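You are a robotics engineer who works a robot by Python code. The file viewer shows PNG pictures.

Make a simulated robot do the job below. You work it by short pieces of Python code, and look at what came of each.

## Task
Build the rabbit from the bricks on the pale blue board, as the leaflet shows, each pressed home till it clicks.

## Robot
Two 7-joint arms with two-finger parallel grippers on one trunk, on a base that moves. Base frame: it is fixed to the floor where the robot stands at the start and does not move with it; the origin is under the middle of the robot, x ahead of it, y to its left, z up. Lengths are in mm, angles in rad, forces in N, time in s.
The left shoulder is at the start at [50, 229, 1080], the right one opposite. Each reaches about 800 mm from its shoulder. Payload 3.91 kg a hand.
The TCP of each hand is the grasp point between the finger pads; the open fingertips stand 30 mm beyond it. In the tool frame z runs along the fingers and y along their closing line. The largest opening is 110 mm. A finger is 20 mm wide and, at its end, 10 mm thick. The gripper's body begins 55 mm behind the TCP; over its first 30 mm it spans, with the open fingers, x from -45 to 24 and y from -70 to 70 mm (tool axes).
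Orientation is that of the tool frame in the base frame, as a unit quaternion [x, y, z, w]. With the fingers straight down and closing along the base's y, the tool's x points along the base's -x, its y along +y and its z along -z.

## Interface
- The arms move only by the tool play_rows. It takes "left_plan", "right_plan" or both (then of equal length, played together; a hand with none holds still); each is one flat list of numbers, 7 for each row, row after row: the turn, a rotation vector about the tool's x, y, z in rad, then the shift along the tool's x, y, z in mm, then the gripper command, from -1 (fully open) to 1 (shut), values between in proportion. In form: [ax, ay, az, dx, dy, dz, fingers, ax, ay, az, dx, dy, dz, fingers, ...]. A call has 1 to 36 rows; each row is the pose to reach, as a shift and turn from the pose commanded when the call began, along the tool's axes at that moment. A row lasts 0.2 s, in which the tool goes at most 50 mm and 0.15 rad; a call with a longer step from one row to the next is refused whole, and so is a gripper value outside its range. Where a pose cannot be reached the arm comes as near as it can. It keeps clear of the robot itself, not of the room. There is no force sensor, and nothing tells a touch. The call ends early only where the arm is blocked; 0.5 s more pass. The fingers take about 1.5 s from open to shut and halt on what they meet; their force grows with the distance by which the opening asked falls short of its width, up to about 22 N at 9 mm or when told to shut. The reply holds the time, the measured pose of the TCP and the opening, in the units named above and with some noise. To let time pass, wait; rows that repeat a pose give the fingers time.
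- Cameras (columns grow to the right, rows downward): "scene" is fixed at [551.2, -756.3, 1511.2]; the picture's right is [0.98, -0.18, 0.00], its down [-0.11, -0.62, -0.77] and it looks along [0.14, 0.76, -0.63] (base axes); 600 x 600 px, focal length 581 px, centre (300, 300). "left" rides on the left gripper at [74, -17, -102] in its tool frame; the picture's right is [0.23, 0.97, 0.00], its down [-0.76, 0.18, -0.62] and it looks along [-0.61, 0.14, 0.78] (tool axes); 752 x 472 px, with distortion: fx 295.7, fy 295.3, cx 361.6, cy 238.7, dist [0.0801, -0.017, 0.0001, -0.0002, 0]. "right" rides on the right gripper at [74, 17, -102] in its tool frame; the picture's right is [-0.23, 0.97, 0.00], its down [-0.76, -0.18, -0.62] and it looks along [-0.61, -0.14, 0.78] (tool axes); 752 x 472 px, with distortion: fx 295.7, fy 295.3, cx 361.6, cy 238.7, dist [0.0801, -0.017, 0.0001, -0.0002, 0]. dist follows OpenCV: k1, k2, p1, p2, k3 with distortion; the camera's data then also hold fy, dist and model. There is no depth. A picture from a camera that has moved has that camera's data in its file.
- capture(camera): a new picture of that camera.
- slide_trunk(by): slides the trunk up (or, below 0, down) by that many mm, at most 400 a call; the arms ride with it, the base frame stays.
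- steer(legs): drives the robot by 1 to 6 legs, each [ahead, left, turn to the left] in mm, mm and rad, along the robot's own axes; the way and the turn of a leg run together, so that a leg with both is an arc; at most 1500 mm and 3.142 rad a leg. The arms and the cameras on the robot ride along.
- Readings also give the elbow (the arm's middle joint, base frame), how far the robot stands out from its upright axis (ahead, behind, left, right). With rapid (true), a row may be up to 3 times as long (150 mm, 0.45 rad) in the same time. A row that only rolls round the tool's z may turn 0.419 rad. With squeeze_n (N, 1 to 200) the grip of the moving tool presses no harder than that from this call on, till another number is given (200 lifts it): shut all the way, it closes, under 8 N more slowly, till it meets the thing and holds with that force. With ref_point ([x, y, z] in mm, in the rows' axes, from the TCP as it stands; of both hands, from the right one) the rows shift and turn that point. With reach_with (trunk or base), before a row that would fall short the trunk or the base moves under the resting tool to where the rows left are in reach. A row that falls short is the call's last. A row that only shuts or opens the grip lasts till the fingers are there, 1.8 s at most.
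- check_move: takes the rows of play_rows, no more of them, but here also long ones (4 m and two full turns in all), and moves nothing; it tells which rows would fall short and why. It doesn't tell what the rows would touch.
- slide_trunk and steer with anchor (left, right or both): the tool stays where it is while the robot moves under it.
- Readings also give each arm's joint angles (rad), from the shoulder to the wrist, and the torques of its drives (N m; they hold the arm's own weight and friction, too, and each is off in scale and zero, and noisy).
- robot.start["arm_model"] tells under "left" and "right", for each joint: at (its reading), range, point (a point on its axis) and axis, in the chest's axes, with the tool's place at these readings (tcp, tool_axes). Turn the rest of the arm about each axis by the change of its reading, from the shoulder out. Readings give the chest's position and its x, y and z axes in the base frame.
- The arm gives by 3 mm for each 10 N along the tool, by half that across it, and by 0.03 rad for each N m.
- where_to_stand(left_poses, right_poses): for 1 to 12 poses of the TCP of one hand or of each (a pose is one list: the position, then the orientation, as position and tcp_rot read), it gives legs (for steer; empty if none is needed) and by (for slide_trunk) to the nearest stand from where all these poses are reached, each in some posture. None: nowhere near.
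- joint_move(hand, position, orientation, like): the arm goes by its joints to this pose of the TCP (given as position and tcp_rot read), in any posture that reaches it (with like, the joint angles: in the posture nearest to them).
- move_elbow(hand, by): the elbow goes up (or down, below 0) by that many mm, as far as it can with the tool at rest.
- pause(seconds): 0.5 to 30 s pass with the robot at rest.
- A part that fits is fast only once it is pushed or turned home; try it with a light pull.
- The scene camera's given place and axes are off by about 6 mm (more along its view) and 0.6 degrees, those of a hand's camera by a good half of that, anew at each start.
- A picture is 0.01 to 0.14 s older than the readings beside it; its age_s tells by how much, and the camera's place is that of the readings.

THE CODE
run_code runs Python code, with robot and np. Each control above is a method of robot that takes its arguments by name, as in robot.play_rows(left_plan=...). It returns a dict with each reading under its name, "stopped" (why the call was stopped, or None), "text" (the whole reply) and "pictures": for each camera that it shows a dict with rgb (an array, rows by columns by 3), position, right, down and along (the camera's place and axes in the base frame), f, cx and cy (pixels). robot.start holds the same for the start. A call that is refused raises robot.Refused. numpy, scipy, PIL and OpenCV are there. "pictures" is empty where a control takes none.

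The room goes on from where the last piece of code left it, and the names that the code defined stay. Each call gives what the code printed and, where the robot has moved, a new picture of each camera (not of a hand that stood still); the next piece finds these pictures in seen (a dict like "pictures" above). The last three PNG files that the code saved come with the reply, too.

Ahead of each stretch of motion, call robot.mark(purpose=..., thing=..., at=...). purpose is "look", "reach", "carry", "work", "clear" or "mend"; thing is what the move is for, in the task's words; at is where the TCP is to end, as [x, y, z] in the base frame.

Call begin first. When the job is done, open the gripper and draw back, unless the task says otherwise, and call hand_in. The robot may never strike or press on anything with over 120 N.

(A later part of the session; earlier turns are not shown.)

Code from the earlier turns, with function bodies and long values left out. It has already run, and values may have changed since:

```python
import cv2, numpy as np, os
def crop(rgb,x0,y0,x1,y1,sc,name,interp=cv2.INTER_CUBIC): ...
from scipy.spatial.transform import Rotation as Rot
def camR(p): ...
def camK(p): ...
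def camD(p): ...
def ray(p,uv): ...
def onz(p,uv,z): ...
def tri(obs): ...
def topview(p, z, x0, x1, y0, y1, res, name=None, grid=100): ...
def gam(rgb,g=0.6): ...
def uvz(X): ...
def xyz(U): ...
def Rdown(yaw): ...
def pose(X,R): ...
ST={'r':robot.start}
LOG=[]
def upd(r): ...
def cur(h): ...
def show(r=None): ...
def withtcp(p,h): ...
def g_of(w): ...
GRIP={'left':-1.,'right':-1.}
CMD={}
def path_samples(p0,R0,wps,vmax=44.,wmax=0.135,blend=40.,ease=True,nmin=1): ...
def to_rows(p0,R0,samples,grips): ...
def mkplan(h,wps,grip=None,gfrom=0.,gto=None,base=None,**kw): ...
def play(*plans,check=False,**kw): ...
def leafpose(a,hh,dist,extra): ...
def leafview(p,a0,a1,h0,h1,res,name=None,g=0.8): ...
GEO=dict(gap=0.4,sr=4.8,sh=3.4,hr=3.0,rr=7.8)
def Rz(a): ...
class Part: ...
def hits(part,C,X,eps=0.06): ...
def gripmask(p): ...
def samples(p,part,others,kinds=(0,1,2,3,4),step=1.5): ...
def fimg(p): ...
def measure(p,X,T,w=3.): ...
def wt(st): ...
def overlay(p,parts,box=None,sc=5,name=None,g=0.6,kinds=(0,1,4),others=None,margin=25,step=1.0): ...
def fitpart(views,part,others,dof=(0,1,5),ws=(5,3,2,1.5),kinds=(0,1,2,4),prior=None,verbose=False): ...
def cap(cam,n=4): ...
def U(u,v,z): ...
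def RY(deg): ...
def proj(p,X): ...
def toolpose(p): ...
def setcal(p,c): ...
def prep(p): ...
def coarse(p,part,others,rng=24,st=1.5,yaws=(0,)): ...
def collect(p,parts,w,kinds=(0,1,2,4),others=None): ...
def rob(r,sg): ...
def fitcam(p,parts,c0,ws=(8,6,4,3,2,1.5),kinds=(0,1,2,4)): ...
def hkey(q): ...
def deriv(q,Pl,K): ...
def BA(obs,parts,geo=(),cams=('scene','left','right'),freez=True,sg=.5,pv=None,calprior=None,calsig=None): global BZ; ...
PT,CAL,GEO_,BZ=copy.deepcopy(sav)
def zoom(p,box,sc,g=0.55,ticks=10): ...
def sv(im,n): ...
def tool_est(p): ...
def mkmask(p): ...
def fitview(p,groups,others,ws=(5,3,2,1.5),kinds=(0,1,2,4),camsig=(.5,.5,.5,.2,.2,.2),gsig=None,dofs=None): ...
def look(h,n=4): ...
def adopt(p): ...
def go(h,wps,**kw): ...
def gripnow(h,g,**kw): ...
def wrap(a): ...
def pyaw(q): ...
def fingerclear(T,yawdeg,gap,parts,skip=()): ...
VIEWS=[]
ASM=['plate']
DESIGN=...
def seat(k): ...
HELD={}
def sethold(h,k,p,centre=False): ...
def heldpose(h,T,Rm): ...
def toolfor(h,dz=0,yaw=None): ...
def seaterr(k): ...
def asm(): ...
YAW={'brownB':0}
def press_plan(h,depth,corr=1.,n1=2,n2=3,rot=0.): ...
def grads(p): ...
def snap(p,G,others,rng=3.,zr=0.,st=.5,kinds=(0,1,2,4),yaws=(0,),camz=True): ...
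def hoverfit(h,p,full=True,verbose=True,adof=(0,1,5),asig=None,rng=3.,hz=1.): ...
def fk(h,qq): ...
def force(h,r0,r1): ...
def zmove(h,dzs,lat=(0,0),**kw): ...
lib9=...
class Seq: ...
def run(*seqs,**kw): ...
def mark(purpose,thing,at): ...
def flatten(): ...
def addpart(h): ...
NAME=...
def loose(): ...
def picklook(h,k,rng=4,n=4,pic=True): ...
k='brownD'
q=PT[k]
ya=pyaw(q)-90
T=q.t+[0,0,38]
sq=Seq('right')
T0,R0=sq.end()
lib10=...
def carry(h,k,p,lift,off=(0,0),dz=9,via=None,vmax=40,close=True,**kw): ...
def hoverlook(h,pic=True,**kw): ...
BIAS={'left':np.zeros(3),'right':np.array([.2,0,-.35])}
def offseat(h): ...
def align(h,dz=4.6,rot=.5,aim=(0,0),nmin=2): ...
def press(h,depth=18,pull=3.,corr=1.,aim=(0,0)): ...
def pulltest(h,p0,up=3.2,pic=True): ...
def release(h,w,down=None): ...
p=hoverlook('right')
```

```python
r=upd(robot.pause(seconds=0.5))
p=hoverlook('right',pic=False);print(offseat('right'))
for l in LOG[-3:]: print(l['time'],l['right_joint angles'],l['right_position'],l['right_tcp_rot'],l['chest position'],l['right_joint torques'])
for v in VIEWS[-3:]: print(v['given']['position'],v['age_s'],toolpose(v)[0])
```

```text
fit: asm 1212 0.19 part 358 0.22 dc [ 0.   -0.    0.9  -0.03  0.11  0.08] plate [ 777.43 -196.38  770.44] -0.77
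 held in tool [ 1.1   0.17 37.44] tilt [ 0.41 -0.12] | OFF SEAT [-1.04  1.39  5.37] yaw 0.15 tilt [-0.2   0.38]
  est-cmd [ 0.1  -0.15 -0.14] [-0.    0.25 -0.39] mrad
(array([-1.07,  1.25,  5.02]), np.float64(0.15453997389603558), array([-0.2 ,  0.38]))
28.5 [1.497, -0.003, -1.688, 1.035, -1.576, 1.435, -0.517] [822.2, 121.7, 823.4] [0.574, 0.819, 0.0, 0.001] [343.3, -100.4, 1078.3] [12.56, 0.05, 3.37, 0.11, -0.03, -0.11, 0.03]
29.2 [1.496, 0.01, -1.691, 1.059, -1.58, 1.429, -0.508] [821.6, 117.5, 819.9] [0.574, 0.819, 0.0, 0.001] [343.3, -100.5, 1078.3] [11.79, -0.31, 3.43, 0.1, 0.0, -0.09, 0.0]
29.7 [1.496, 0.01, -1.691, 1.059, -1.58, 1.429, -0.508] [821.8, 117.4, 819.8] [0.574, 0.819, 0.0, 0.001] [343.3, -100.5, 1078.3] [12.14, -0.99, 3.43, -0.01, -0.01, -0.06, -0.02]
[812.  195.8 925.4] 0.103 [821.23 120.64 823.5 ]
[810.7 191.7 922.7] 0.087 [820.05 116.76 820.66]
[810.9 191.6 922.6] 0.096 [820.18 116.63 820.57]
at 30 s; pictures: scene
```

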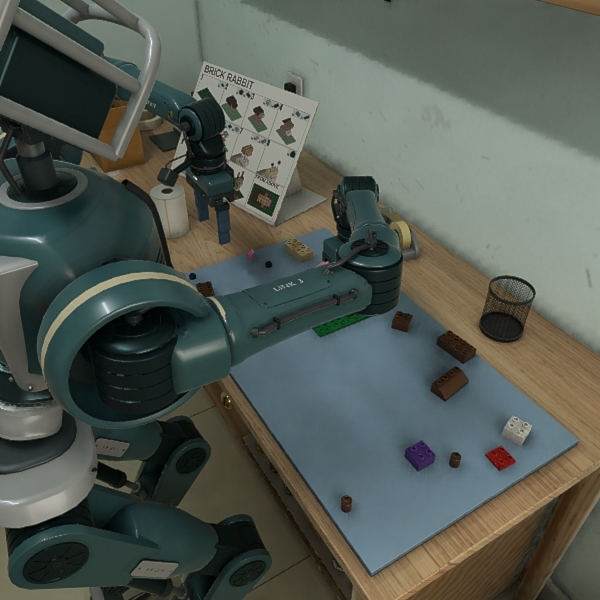

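```python
lib11=r'''
def press(h,depth=18,corr=1.,aim=(0,0),pic=False,top=4.4):
    k=HELD[h][0];d,ya,tl=offseat(h);P=PT['plate'];T0,R0=CMD[h];tl_=HELD[h][2]
    R1=Rot.from_rotvec([0,0,-np.radians(ya)])*R0
    Ts=T0+R0.apply(tl_)-R1.apply(tl_)+P.R@[(aim[0]-d[0])*corr,(aim[1]-d[1])*corr,-d[2]]
    zs=[min(d[2],top+.4),min(d[2],3.2),-1]+list(np.linspace(-1,-depth,max(2,int(np.ceil(depth/6.)))+1)[1:])
    sq=Seq(h);sq.sm=[(Ts+[0,0,z],R1,0) for z in zs];sq.gs=[GRIP[h]]*len(zs);ST['seatT']=Ts
    mark('work',NAME[k],Ts);r=play(sq.plan());print('force',force(h,ST['free'],r)[0],'gap',r[h+'_finger_gap'])
    p=look(h);hoverfit(h,p,hz=3);d,ya,tl=offseat(h);print(' PRESSED: off',d,'defl',(CMD[h][0]-tool_est(p)[0])[2].round(1))
    if pic: overlay(p,asm()+[PT[k]],(190,0,590,310),3,'a.png')
    return p,d
'''
open('/workdir/lib11.py','w').write(lib11); exec(lib11)
p,d=press('right',17,aim=(0,.1),pic=True)
```

```text
force [-3.3  -3.14 21.88] gap 63.3
 fit: asm 1254 0.2 part 358 0.23 dc [-0.   -0.01  0.98 -0.03  0.    0.  ] plate [ 779.31 -195.5   770.44] -0.61
 held in tool [ 1.21  0.22 36.17] tilt [ 0.21 -0.11] | OFF SEAT [0.27 0.33 0.35] yaw 0.15 tilt [-0.41 -0.08]
 PRESSED: off [0.2  0.12 0.  ] defl -15.7
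at 31 s; pictures: scene, right, a.png
```

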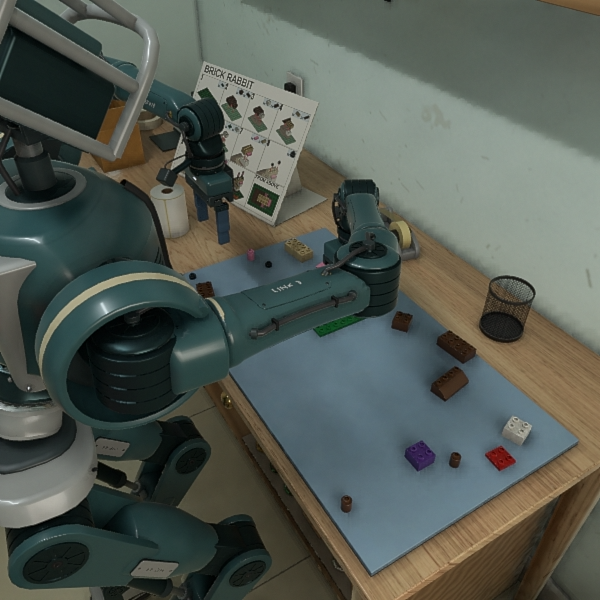

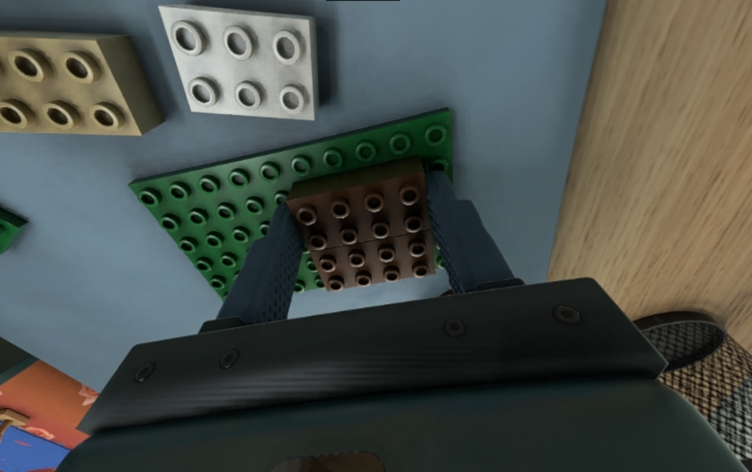

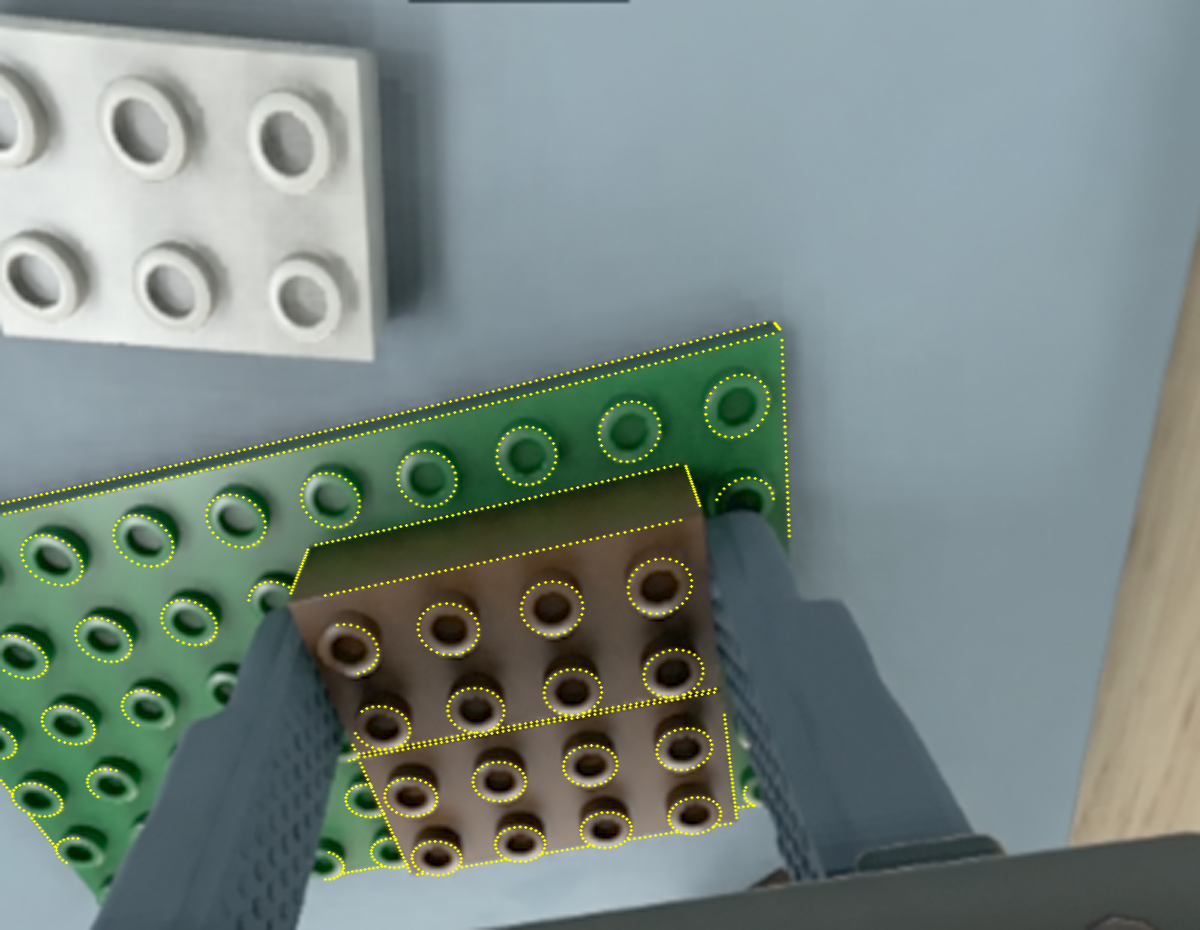

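```python
lib12=r'''
def reach(h,k,ya,w,clear,tip=8.,off=(0,0),via=None,gfrom=.9,stop=0.,vmax=44,up=None):
    q=PT[k];T=q.t+[0,0,30+tip+stop]+RY(ya).apply([off[0],off[1],0]);print('finger room',fingerclear(T-[0,0,stop],ya,w,PT.values(),[k]))
    sq=Seq(h);T0,R0=sq.end();zt=BZ+clear+30;w_=[]
    if up is None: up=zt-T0[2]
    if up>3: w_.append((T0+[0,0,up],R0,16))
    w_+=(via or [])+[(np.r_[T[:2],max(BZ+72,T[2]+14)],RY(ya),22),(T,RY(ya))]
    sq.path(w_,grip=g_of(w),gfrom=gfrom if up>3 else 0.,vmax=vmax);mark('reach',NAME[k],T);run(sq);print('t',ST['r']['time'],'q',ST['r'][h+'_joint angles'])
    return picklook(h,k)
'''
open('/workdir/lib12.py','w').write(lib12); exec(lib12)
p,dd=pulltest('right',p,pic=False)
assert np.abs(dd).max()<.6
release('right',76)
p=reach('right','brown22',pyaw(PT['brown22']),48,clear=48,gfrom=1.1)
```

```text
PULL: hand up 4.1 seat up 4.7 part off seat [0.18 0.27 0.19] was [0.27 0.33 0.35] force [ 0.11  0.69 -0.51] [(1250, 0.21), (345, 0.24)]
finger room [(24.8, 'plate'), (47.1, 'brownB'), (64.9, 'brownC')]
t 34.6 q [1.482, 0.251, -1.688, 1.098, -1.585, 1.41, -1.323]
[('brown22', 279, 0.3), ('plate', 326, 0.29)] dc [-0.    0.    0.37  0.16  0.07  0.05]
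 part in tool [-0.92  0.75 39.65] yaw 0.09 tool tilt [-0.11 -0.16]
  est-cmd [0.4  0.72 1.65] [-2.76  1.99  1.54] mrad
at 35 s; pictures: scene, right, a.png
```

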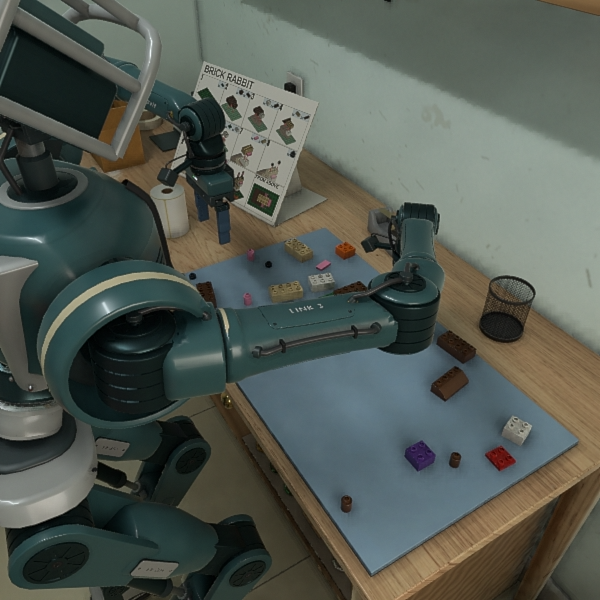

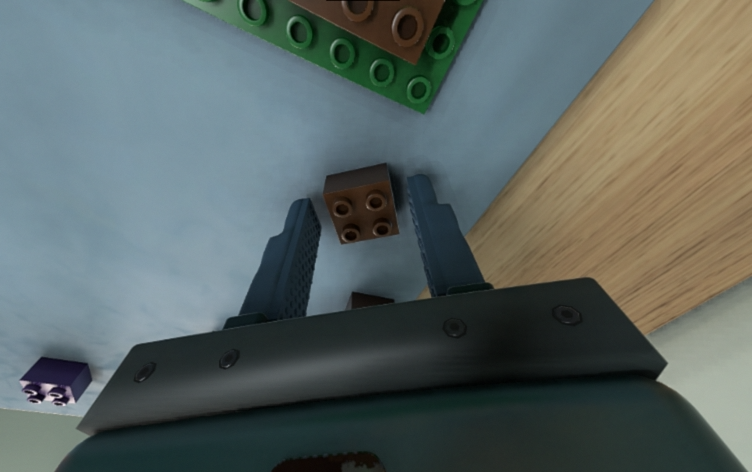

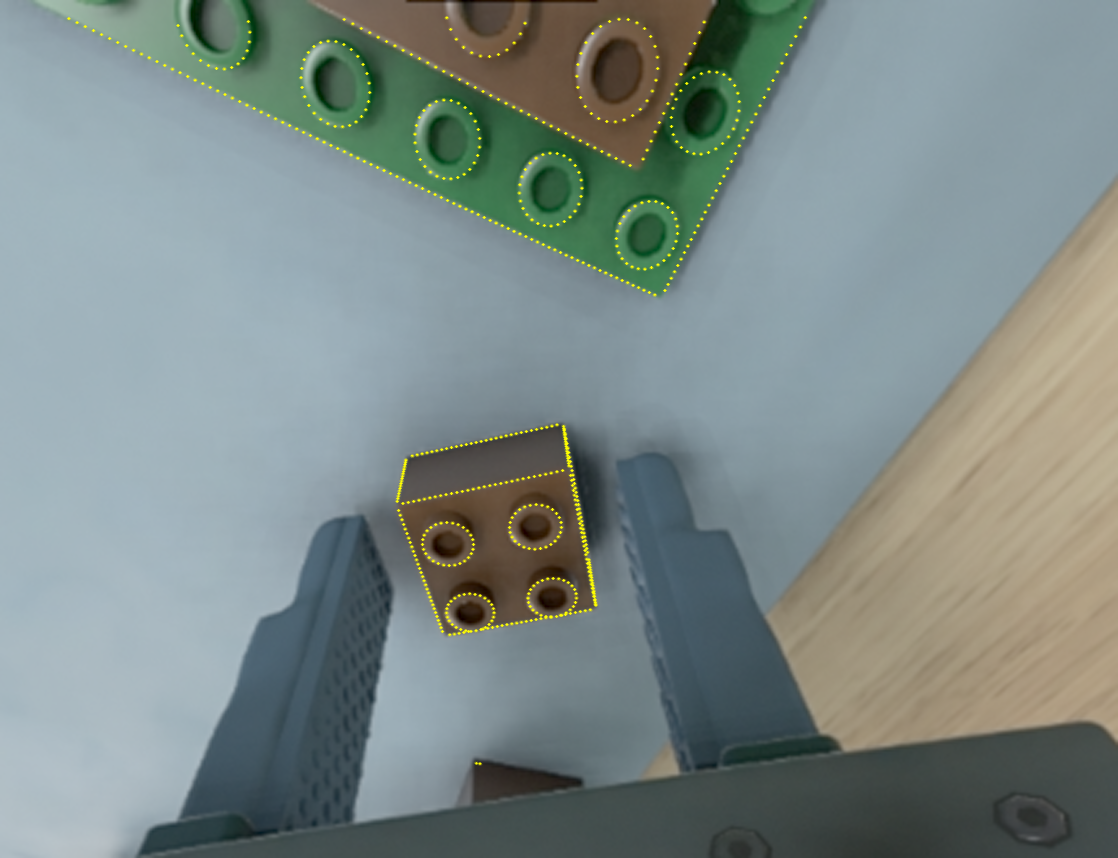

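```python
YAW['brown22']=0
p=carry('right','brown22',p,42,off=(-3.5,0))
d,ya,tl=offseat('right');assert np.abs(d[:2]).max()<7 and 5<d[2]<13
align('right',5.2,aim=(-.2,0),nmin=3)
p=hoverlook('right');print(offseat('right'))
```

```text
gap 30.6
 fit: asm 1151 0.16 part 187 0.19 dc [ 0.   -0.    0.75 -0.07  0.13  0.11] plate [ 778.61 -196.41  770.44] -0.74
 held in tool [-1.06  0.31 38.23] tilt [ 0.17 -0.26] | OFF SEAT [-3.18 -0.55  9.82] yaw -0.42 tilt [-0.21 -0.3 ]
  est-cmd [-0.07 -1.89 -0.6 ] [ 4.11  0.64 -6.46] mrad
 fit: asm 1110 0.16 part 190 0.17 dc [ 0.    0.    0.5  -0.07  0.04  0.03] plate [ 778.77 -195.87  770.44] -0.74
 held in tool [-1.04  0.32 38.12] tilt [ 0.32 -0.29] | OFF SEAT [-0.7   0.35  5.72] yaw 0.17 tilt [-0.44 -0.21]
  est-cmd [-0.27  0.8   0.06] [ 1.51 -2.97  1.36] mrad
(array([-0.57,  0.31,  5.37]), np.float64(0.1700519550200994), array([-0.44, -0.21]))
at 39 s; pictures: scene, right, a.png
```

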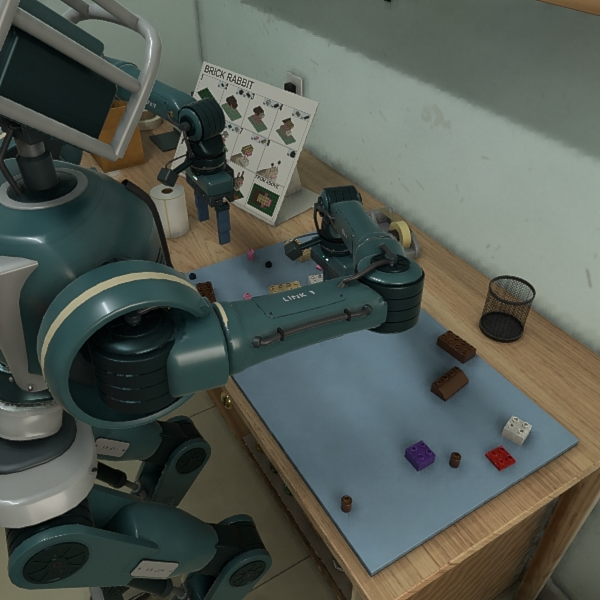

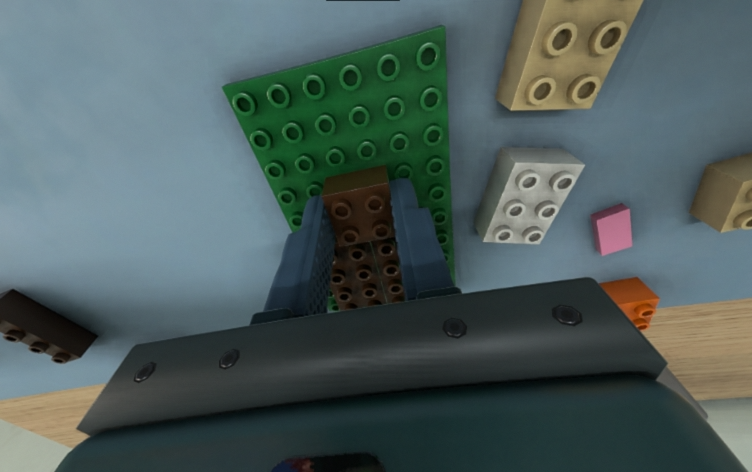

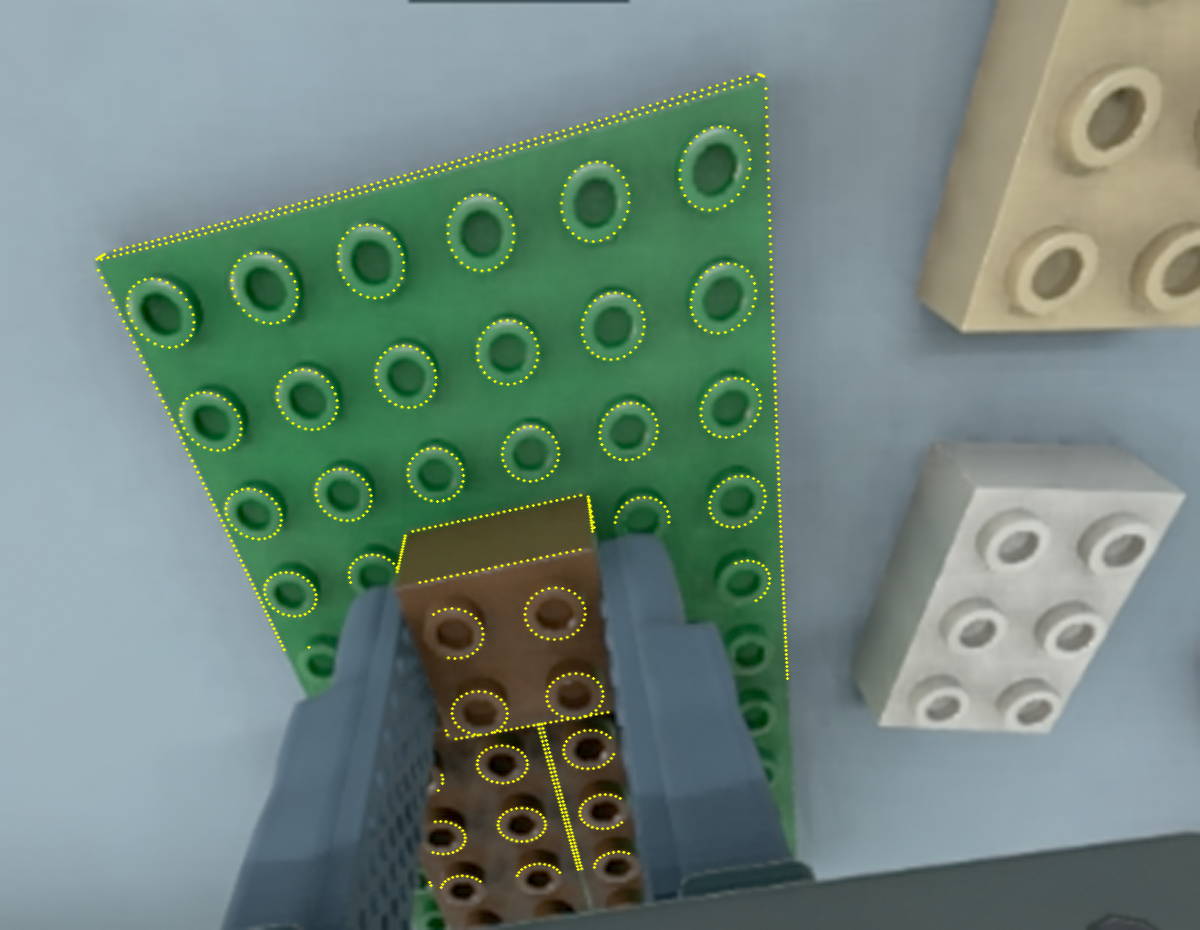

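```python
lib13=r'''
def pulltest(h,p0,up=2.2,pic=False):
    k=HELD[h][0];q=PT[k];al=list(PT.values());d0=seaterr(k)[0];Te0=tool_est(p0)[0];rise=Te0[2]-CMD[h][0][2]+up
    sq=Seq(h).z([rise*.5,rise*.85,rise]);mark('work',NAME[k],sq.end()[0]);r=play(sq.plan())
    p=look(h);p['dc'][2]=p0['dc'][2];setcal(p,CAL[h]+p['dc']);q.R,q.t=heldpose(h,*tool_est(p))
    snap(p,asm(),al,3,4,st=.7,camz=False)
    o=fitview(p,[asm()],al,ws=(2.5,2,1.5),camsig=None,dofs=[range(6)])
    o+=fitview(p,[[q]],al,ws=(2.5,2,1.5),camsig=None,dofs=[(0,1,2,3,4) if q.kind=='round' else range(6)],gsig=[np.array([5,5,.5,.25,.25,5])])
    d=seaterr(k)[0];hu=tool_est(p)[0][2]-Te0[2];ST['up']=float(np.clip(hu,up-.5,up+1.2))+.3
    print('PULL: hand up',hu.round(1),'seat up',(seat(k)[1][2]-BZ-DESIGN[k][2]).round(1),'part off seat',d,'was',d0,'force',force(h,ST['free'],r)[0],[(a['n'],a['med']) for a in o])
    if pic: overlay(p,asm()+[q],(190,0,590,310),3,'a.png')
    return p,d-d0
def closeon(h,k,p0,**kw):
    """shut the fingers, then measure the part while it still stands on the board"""
    sethold(h,k,p0,True);r=gripnow(h,1.,**kw);q=PT[k];al=list(PT.values())
    p=look(h);p['dc']=p0['dc'].copy();setcal(p,CAL[h]+p['dc']);z=q.t[2];Rl=HELD[h][1]
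    a=np.round(np.arctan2(Rl[1,0],Rl[0,0])/(np.pi/2))*np.pi/2;Te,Re=tool_est(p)
    q.t=Te+Re@HELD[h][2];q.t[2]=z
    if q.kind!='round': v=Re@[np.cos(a),np.sin(a),0];q.R=Rz(np.arctan2(v[1],v[0]))
    near=[o for o in loose() if o is not q and np.linalg.norm(o.t-q.t)<150 and len(samples(p,o,al,(0,1,4))[0])>40]
    G=[[q]]+[[o] for o in near]
    if len(samples(p,PT['plate'],al,(0,1,4))[0])>150 and np.linalg.norm(PT['plate'].t-q.t)<220: G.append(asm())
    for g in G: snap(p,g,al,1.5,0)
    o=fitview(p,G,al,ws=(2.5,2,1.5),dofs=[(0,1) if g[0].kind=='round' else (0,1,5) for g in G])
    sethold(h,k,p);adopt(p);ST['zhold']=HELD[h][2][2]
    print('gap',r[h+'_finger_gap'],'held',HELD[h][2],[(a['g'],a['n'],a['med']) for a in o],'dc',p['dc']);return p
def hoverfit(h,p,full=True,verbose=True,adof=(0,1,5),asig=None,rng=3.,hz=0.,zsig=None):
    k=HELD[h][0];q=PT[k];q.R,q.t=heldpose(h,*tool_est(p));al=list(PT.values())
    s1=snap(p,asm(),al,rng,1.5)
    q.R,q.t=heldpose(h,*tool_est(p))
    a=fitview(p,[asm()],al,ws=(2.5,2,1.5),dofs=[adof],gsig=None if asig is None else [asig])
    q.R,q.t=heldpose(h,*tool_est(p));rnd=q.kind=='round'
    if zsig is None: zsig=1. if hz else .15
    s2=snap(p,[q],al,1.5,hz,camz=False)
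    b=fitview(p,[[q]],al,ws=(2.5,2,1.5,1.5),camsig=None,dofs=[((0,1,2,3,4) if rnd else (0,1,2,3,4,5)) if full else ((0,1) if rnd else (0,1,5))],gsig=[np.array([5,5,zsig,.25,.25,5])])
    sethold(h,k,p);d,ya,tl=seaterr(k)
    if verbose:
        print(' fit: asm',a[0]['n'],a[0]['med'],'part',b[0]['n'],b[0]['med'],'dc',p['dc'],'plate',uvz(PT['plate'].t)[0],round(pyaw(PT['plate']),2))
        print(' held in tool',HELD[h][2],'tilt',np.degrees(HELD[h][1][:2,2]),'| OFF SEAT',d,'yaw',round(ya,2),'tilt',tl)
    return d,ya,tl
'''
open('/workdir/lib13.py','w').write(lib13); exec(lib13)
p,d=press('right',15,aim=(-.25,0),pic=True)
if abs(d[2])<1.0: p2,dd=pulltest('right',p)
```

```text
force [-5.12 -6.42 22.27] gap 30.6
 fit: asm 1065 0.16 part 187 0.19 dc [-0.01  0.   -1.35  0.19  0.05  0.04] plate [ 779.97 -195.99  770.44] -0.55
 held in tool [-0.98  0.23 36.66] tilt [ 0.18 -0.27] | OFF SEAT [-0.35  0.3   0.64] yaw 0.11 tilt [-0.63 -0.27]
 PRESSED: off [-0.25  0.26  0.29] defl -13.8
PULL: hand up 2.6 seat up 3.8 part off seat [ 0.04  0.18 -0.01] was [-0.35  0.3   0.64] force [ 0.87  0.18 -1.45] [(1068, 0.16), (184, 0.21)]
at 41 s; pictures: scene, right, a.png
```

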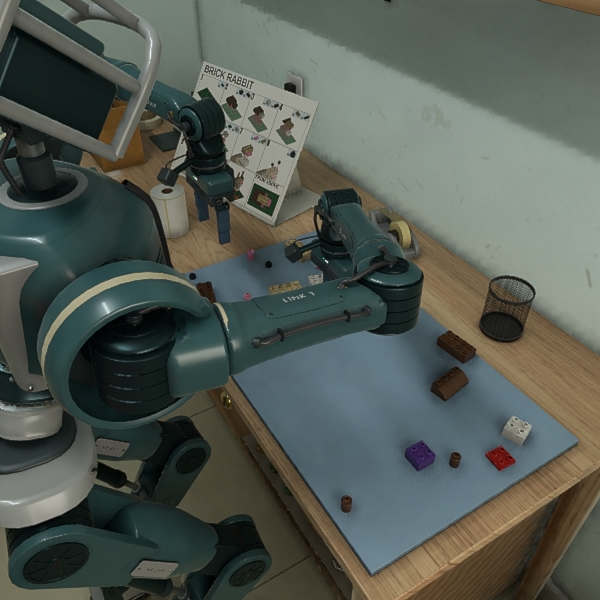

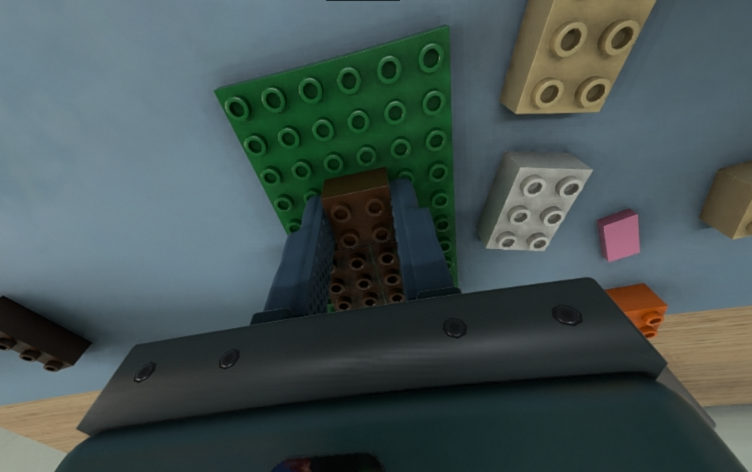

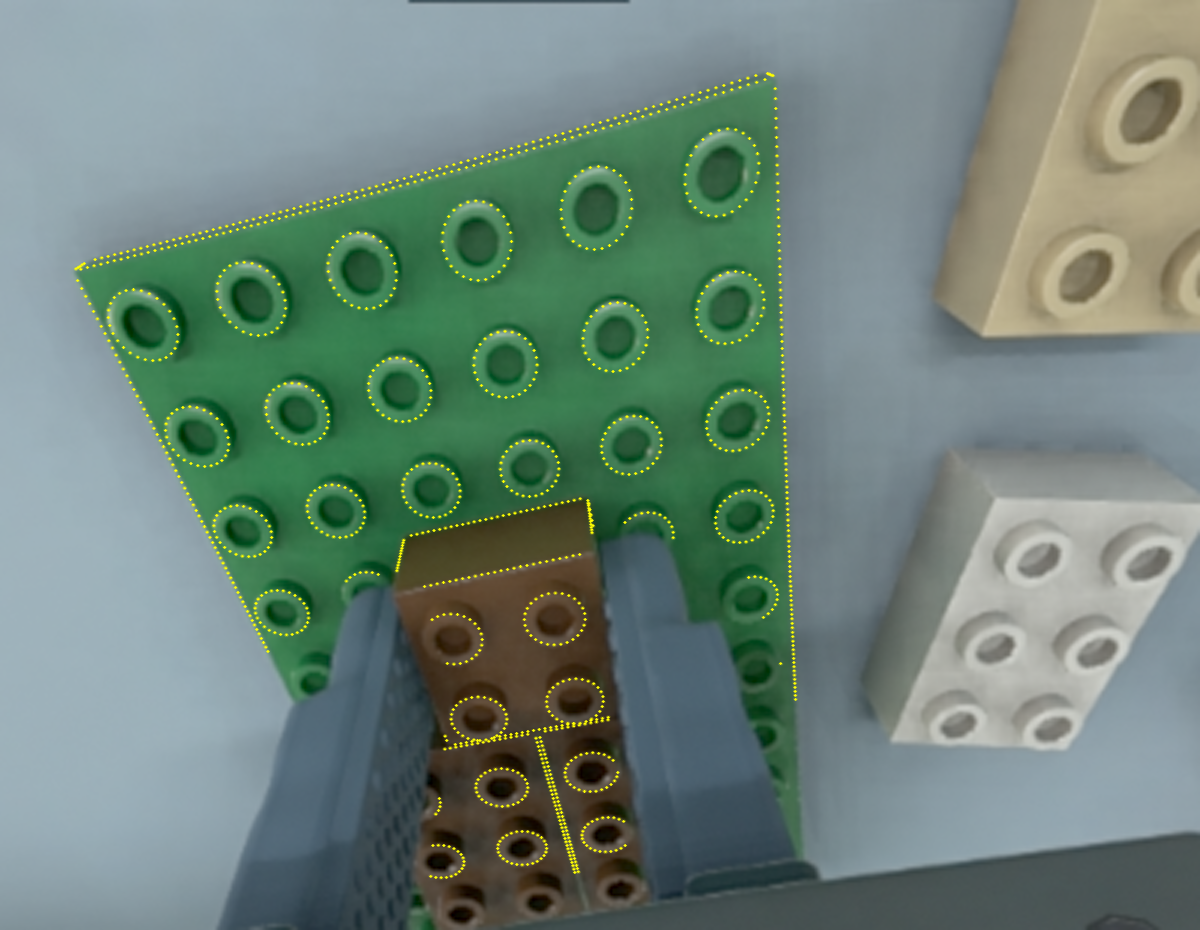

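```python
ST['up']=2.8
release('right',44)
p=reach('right','brownC',pyaw(PT['brownC'])-90,82,clear=48,tip=8.5,gfrom=1.)
```

```text
finger room [(35.4, 'slope'), (106.1, 'plate'), (121.4, 'white22')]
t 43.8 q [1.464, 0.365, -1.656, 0.918, -1.576, 1.414, -2.695]
[('brownC', 429, 0.16), ('slope', 191, 0.24)] dc [-0.    0.    0.89 -0.02  0.04  0.04]
 part in tool [ 1.64  0.98 36.8 ] yaw 0.1 tool tilt [-0.1  -0.14]
  est-cmd [ 1.53  2.26 -1.7 ] [-2.46  1.73  0.84] mrad
at 44 s; pictures: scene, right, a.png
```

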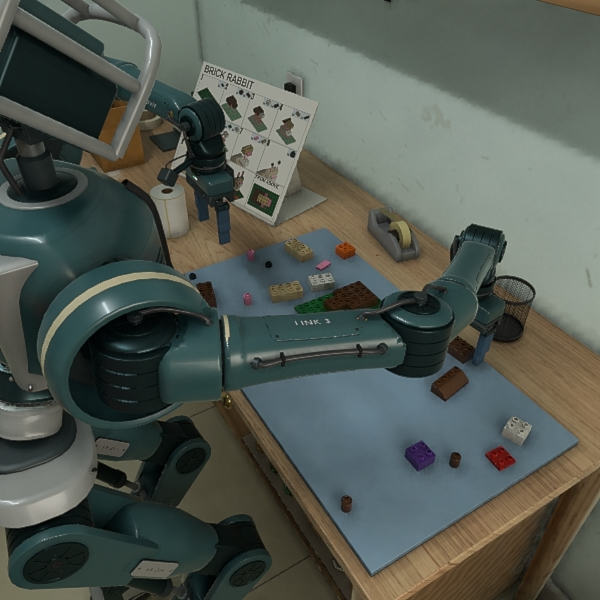

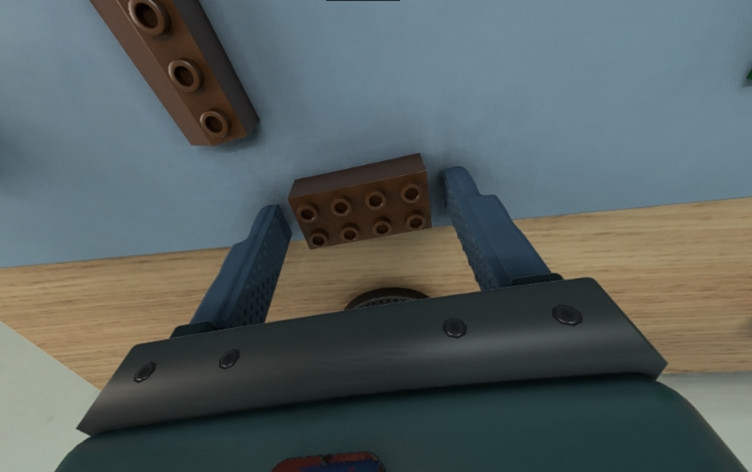

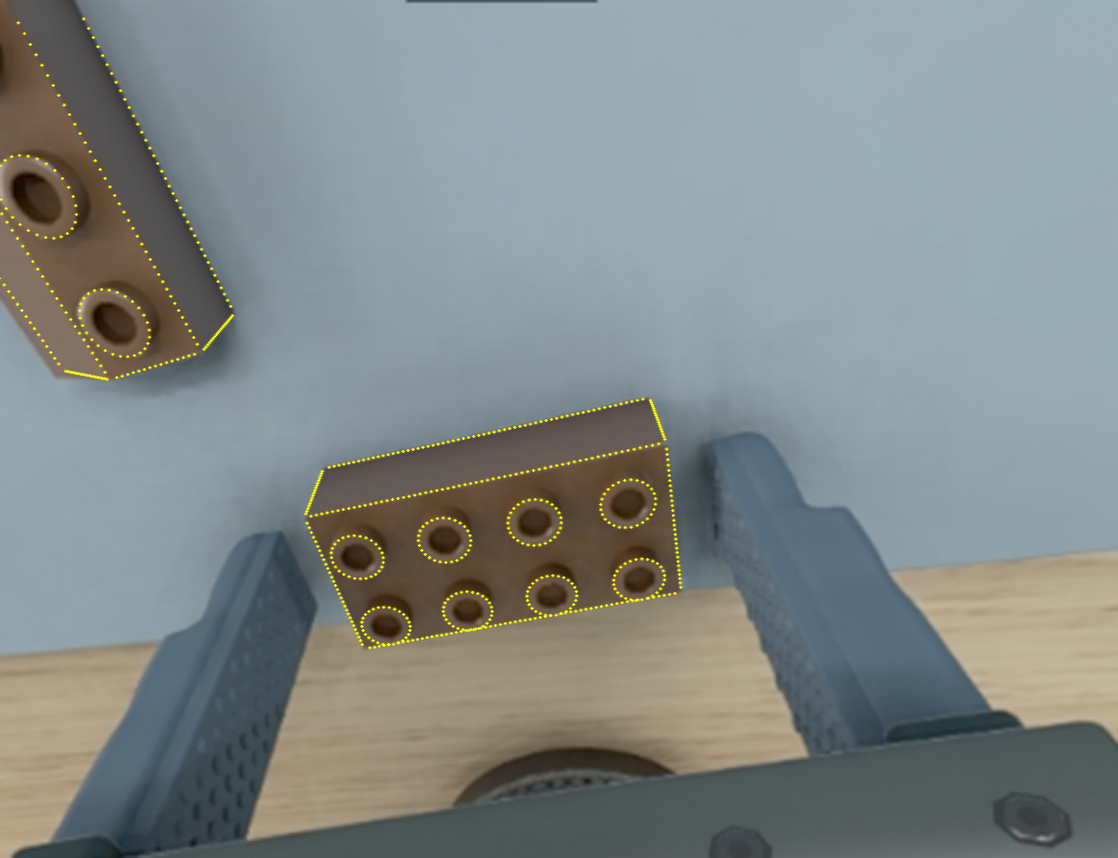

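```python
GEO['lip']=5.6
YAW['brownC']=0
p=closeon('right','brownC',p)
p=carry('right','brownC',p,46,close=False)
d,ya,tl=offseat('right');assert np.abs(d[:2]).max()<7 and 5<d[2]<13
align('right',5.2,nmin=3)
p=hoverlook('right');print(offseat('right'))
```

```text
est-cmd [-0.03  0.41 -0.06] [ 1.22 -0.37  0.76] mrad
gap 62.5 held [ 1.46  0.03 36.74] [('brownC', 362, 0.17), ('slope', 230, 0.34)] dc [-0.    0.    0.89 -0.03 -0.07 -0.05]
 fit: asm 1125 0.22 part 356 0.17 dc [-0.   -0.    1.13 -0.11  0.13  0.1 ] plate [ 778.17 -196.56  770.44] -0.47
 held in tool [ 1.52  0.07 36.68] tilt [ 0.24 -0.14] | OFF SEAT [-2.15 -2.86  8.84] yaw 0.27 tilt [ 0.04 -0.29]
  est-cmd [-1.82 -3.61 -0.22] [1.9  3.98 4.95] mrad
 fit: asm 1094 0.24 part 342 0.17 dc [-0.01  0.01  1.18 -0.04  0.05  0.04] plate [ 778.14 -196.17  770.44] -0.41
 held in tool [ 1.51  0.13 36.64] tilt [ 0.35 -0.24] | OFF SEAT [-0.34 -0.15  6.57] yaw -0.03 tilt [-0.07  0.05]
  est-cmd [-0.16  0.37  0.97] [-4.96 -1.35 -0.52] mrad
(array([-0.15, -0.14,  6.22]), np.float64(-0.03331172765780366), array([-0.07,  0.05]))
at 48 s; pictures: scene, right, a.png
```

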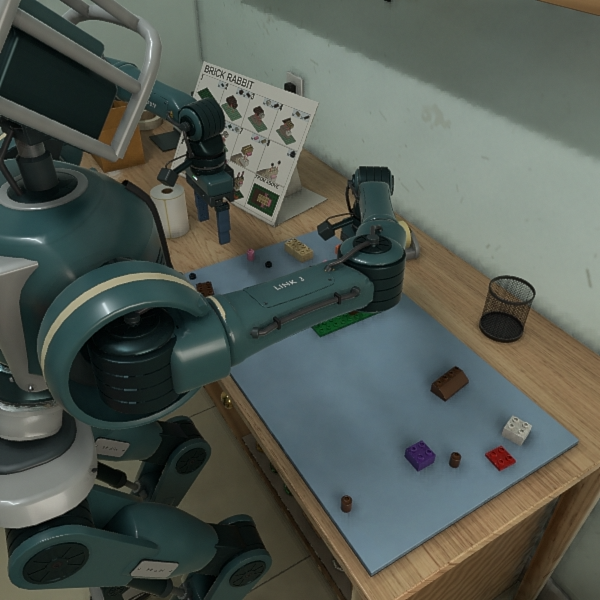

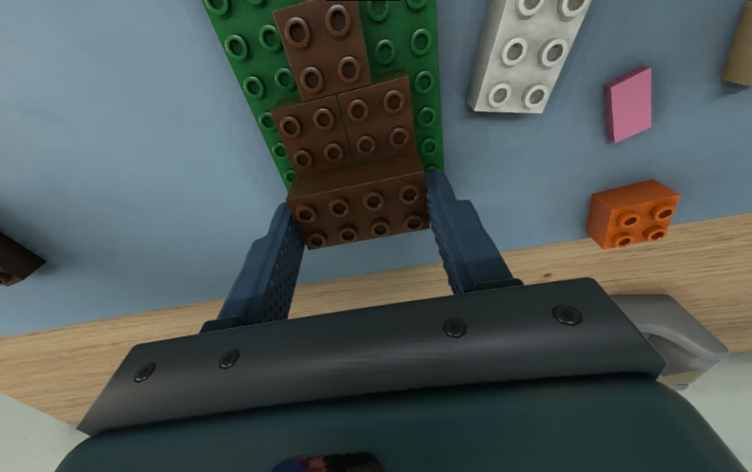

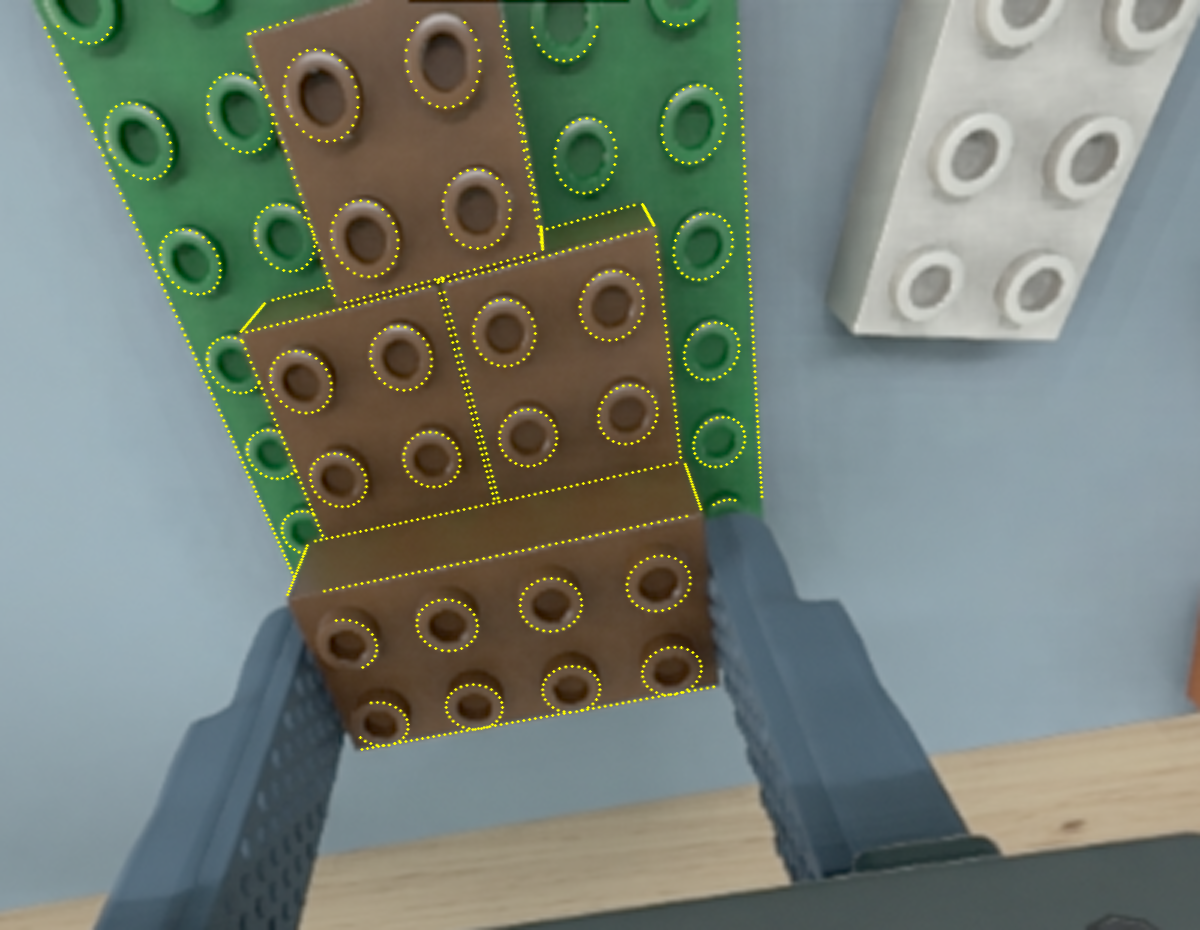

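```python
def hoverlook(h,pic=True,**kw):
    k=HELD[h][0];p=look(h);hoverfit(h,p,full=kw.pop('full',False),**kw);adopt(p);ST['free']=ST['r']
    if pic: overlay(p,asm()+[PT[k]],(190,0,590,310),3,'a.png')
    return p
p,d=press('right',18,pic=True)
if abs(d[2])<1.0: p2,dd=pulltest('right',p)
```

```text
force [-4.79 -5.13 23.82] gap 62.7
 fit: asm 1076 0.22 part 357 0.18 dc [ 0.01  0.    1.12 -0.21  0.04  0.03] plate [ 779.42 -194.68  770.44] -0.82
 held in tool [ 1.85  0.17 35.81] tilt [ 0.16 -0.32] | OFF SEAT [-0.26  0.2   0.44] yaw 0.25 tilt [-0.3  -0.18]
 PRESSED: off [-0.1   0.18  0.08] defl -17.3
PULL: hand up 2.1 seat up 2.3 part off seat [-0.29  0.2   0.31] was [-0.26  0.2   0.44] force [ 0.49  0.38 -1.94] [(1071, 0.22), (355, 0.19)]
at 50 s; pictures: scene, right, a.png
```

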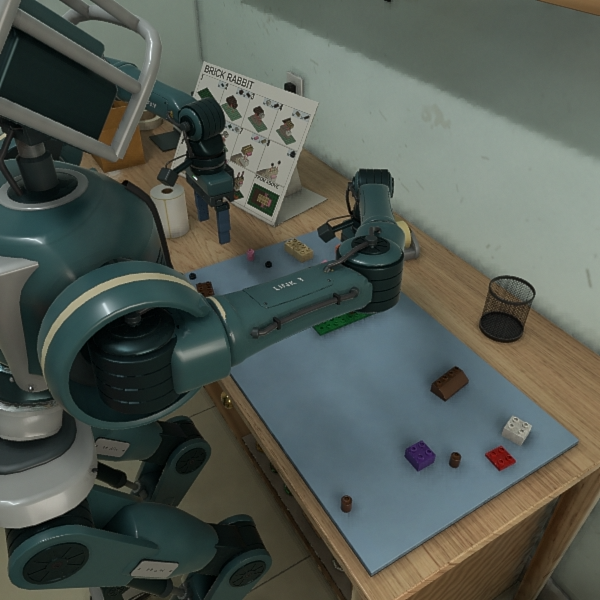

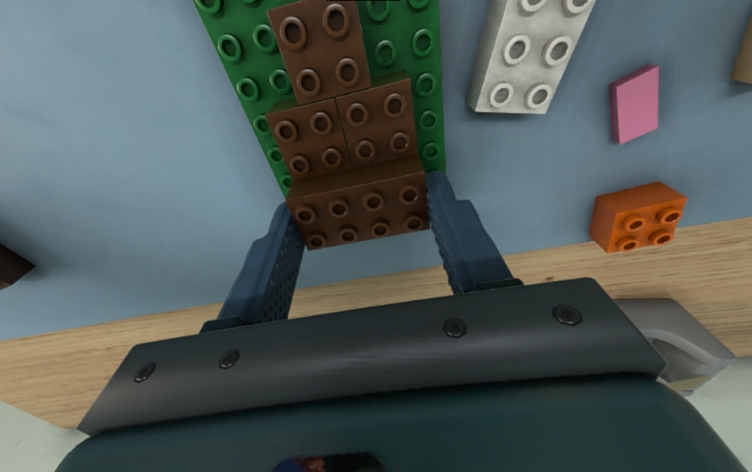

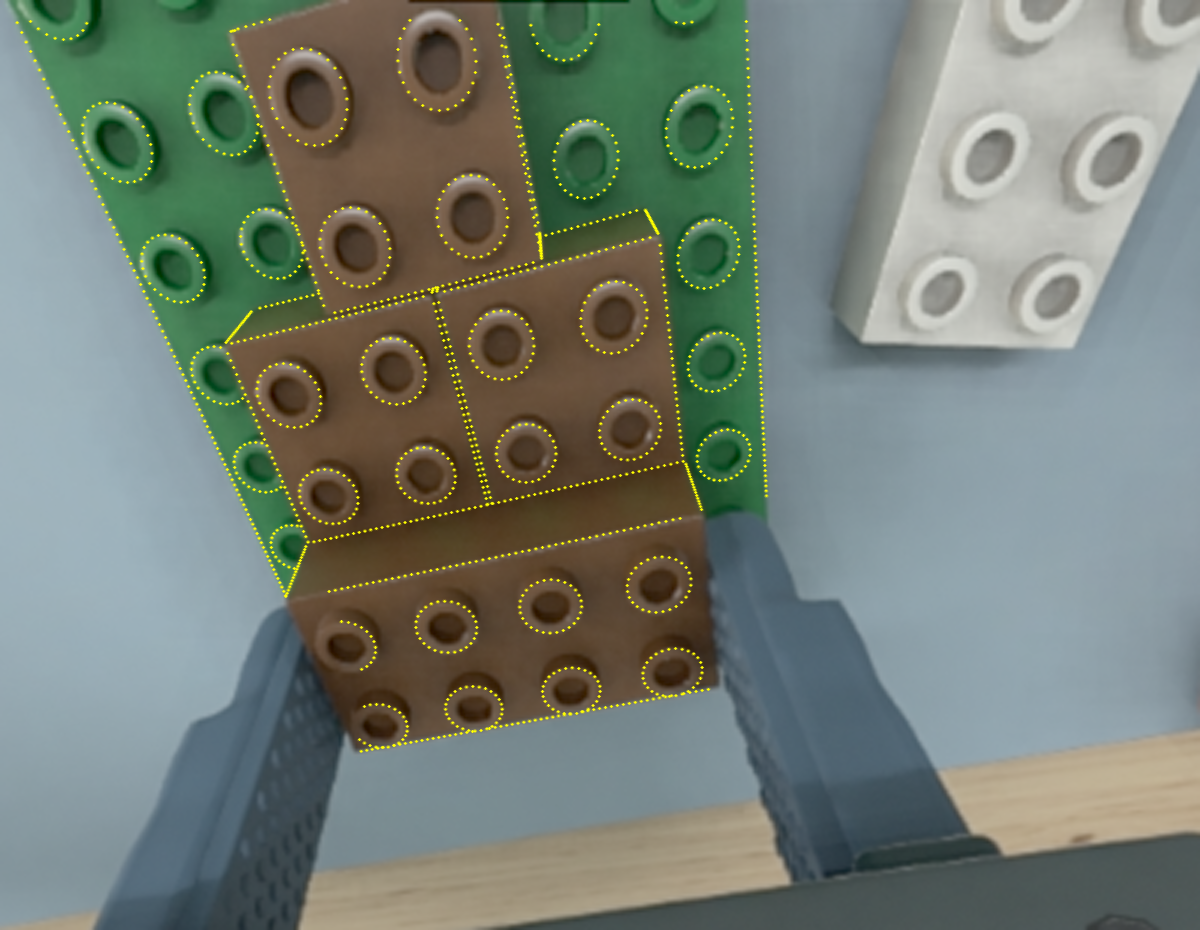

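```python
lib14=r'''
def reachseq(h,k,ya,w,clear,tip=8.5,off=(0,0),via=None,gfrom=1.,stop=0.,vmax=44,up=None,low=72):
    q=PT[k];T=q.t+[0,0,30+tip+stop]+RY(ya).apply([off[0],off[1],0]);print(k,'finger room',fingerclear(T-[0,0,stop],ya,w,PT.values(),[k]))
    sq=Seq(h);T0,R0=sq.end();zt=BZ+clear+30;w_=[]
    if up is None: up=zt-T0[2]
    if up>3: w_.append((T0+[0,0,up],R0,16))
    w_+=(via or [])+[(np.r_[T[:2],max(BZ+low,T[2]+14)],RY(ya),22),(T,RY(ya))]
    return sq.path(w_,grip=g_of(w),gfrom=gfrom if up>3 else 0.,vmax=vmax)
def ctxlook(h,rng=4):
    p=look(h);al=list(PT.values())
    G=[[o] for o in loose() if np.linalg.norm(o.t-p['position'])<330 and len(samples(p,o,al,(0,1,4))[0])>40]
    if len(samples(p,PT['plate'],al,(0,1,4))[0])>150 and np.linalg.norm(PT['plate'].t-p['position'])<350: G.append(asm())
    for g in G: snap(p,g,al,rng,0,st=.7)
    o=fitview(p,G,al,ws=(3,2,1.5),dofs=[(0,1) if g[0].kind=='round' else (0,1,5) for g in G])
    print([(a['g'],a['med'],a['d'][:2]) for a in o],'dc',p['dc']);adopt(p);return p
'''
open('/workdir/lib14.py','w').write(lib14); exec(lib14)
release('right',76)
pl_=ctxlook('left')
a=reachseq('right','white22',pyaw(PT['white22'])-90,48,clear=66)
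b=reachseq('left','brownA',pyaw(PT['brownA'])-90,82,clear=0,vmax=30)
mark('reach',NAME['brownA'],b.end()[0]);run(a,b);show()
p=picklook('left','brownA')
```

```text
[('blackA', 0.23, array([-0.3 ,  0.02])), ('pinkA', 0.19, array([-0.4 , -0.02])), ('pinkB', 0.13, array([-1.01, -0.86])), ('brownA', 0.2, array([ 0.02, -0.15])), ('green22', 0.14, array([-0.22,  0.5 ]))] dc [-0.   -0.    0.28 -0.01 -0.03 -0.02]
  est-cmd [42.65 12.19 -0.33] [3.84 0.2  1.98] mrad
white22 finger room [(3.7, 'red'), (76.6, 'earA'), (100.5, 'slope')]
brownA finger room [(21.3, 'blackA'), (59.4, 'pinkA'), (65.0, 'green22')]
left [540.0, 170.9, 808.8] uv [565.56 -30.85 808.8 ] [-0.045, 0.999, 0.0, -0.003] gap 82.3 q [1.716, 0.925, -2.084, 2.438, -1.819, 1.253, -1.88] elbow [413.9, 422.2, 1097.3]
right [993.4, -253.8, 808.8] uv [ 839.72 -588.32  808.8 ] [0.431, 0.903, 0.003, 0.0] gap 47.4 q [1.494, 0.846, -1.71, 1.178, -1.541, 1.365, -1.56] elbow [754.2, -424.7, 1058.3]
t 54.0 stopped None base [341.4, -97.9, 0.355] [343.5, -100.2, 1078.9] [615.0, 295.0, 534.0, 510.0]
[('brownA', 427, 0.2), ('blackA', 80, 0.25)] dc [-0.   -0.    0.2   0.02  0.01  0.01]
 part in tool [ 0.28  0.66 37.6 ] yaw 0.14 tool tilt [-0.23  0.08]
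  est-cmd [-1.48 -1.16 -0.9 ] [ 1.32  4.   -1.49] mrad
at 54 s; pictures: scene, right, left, a.png
```

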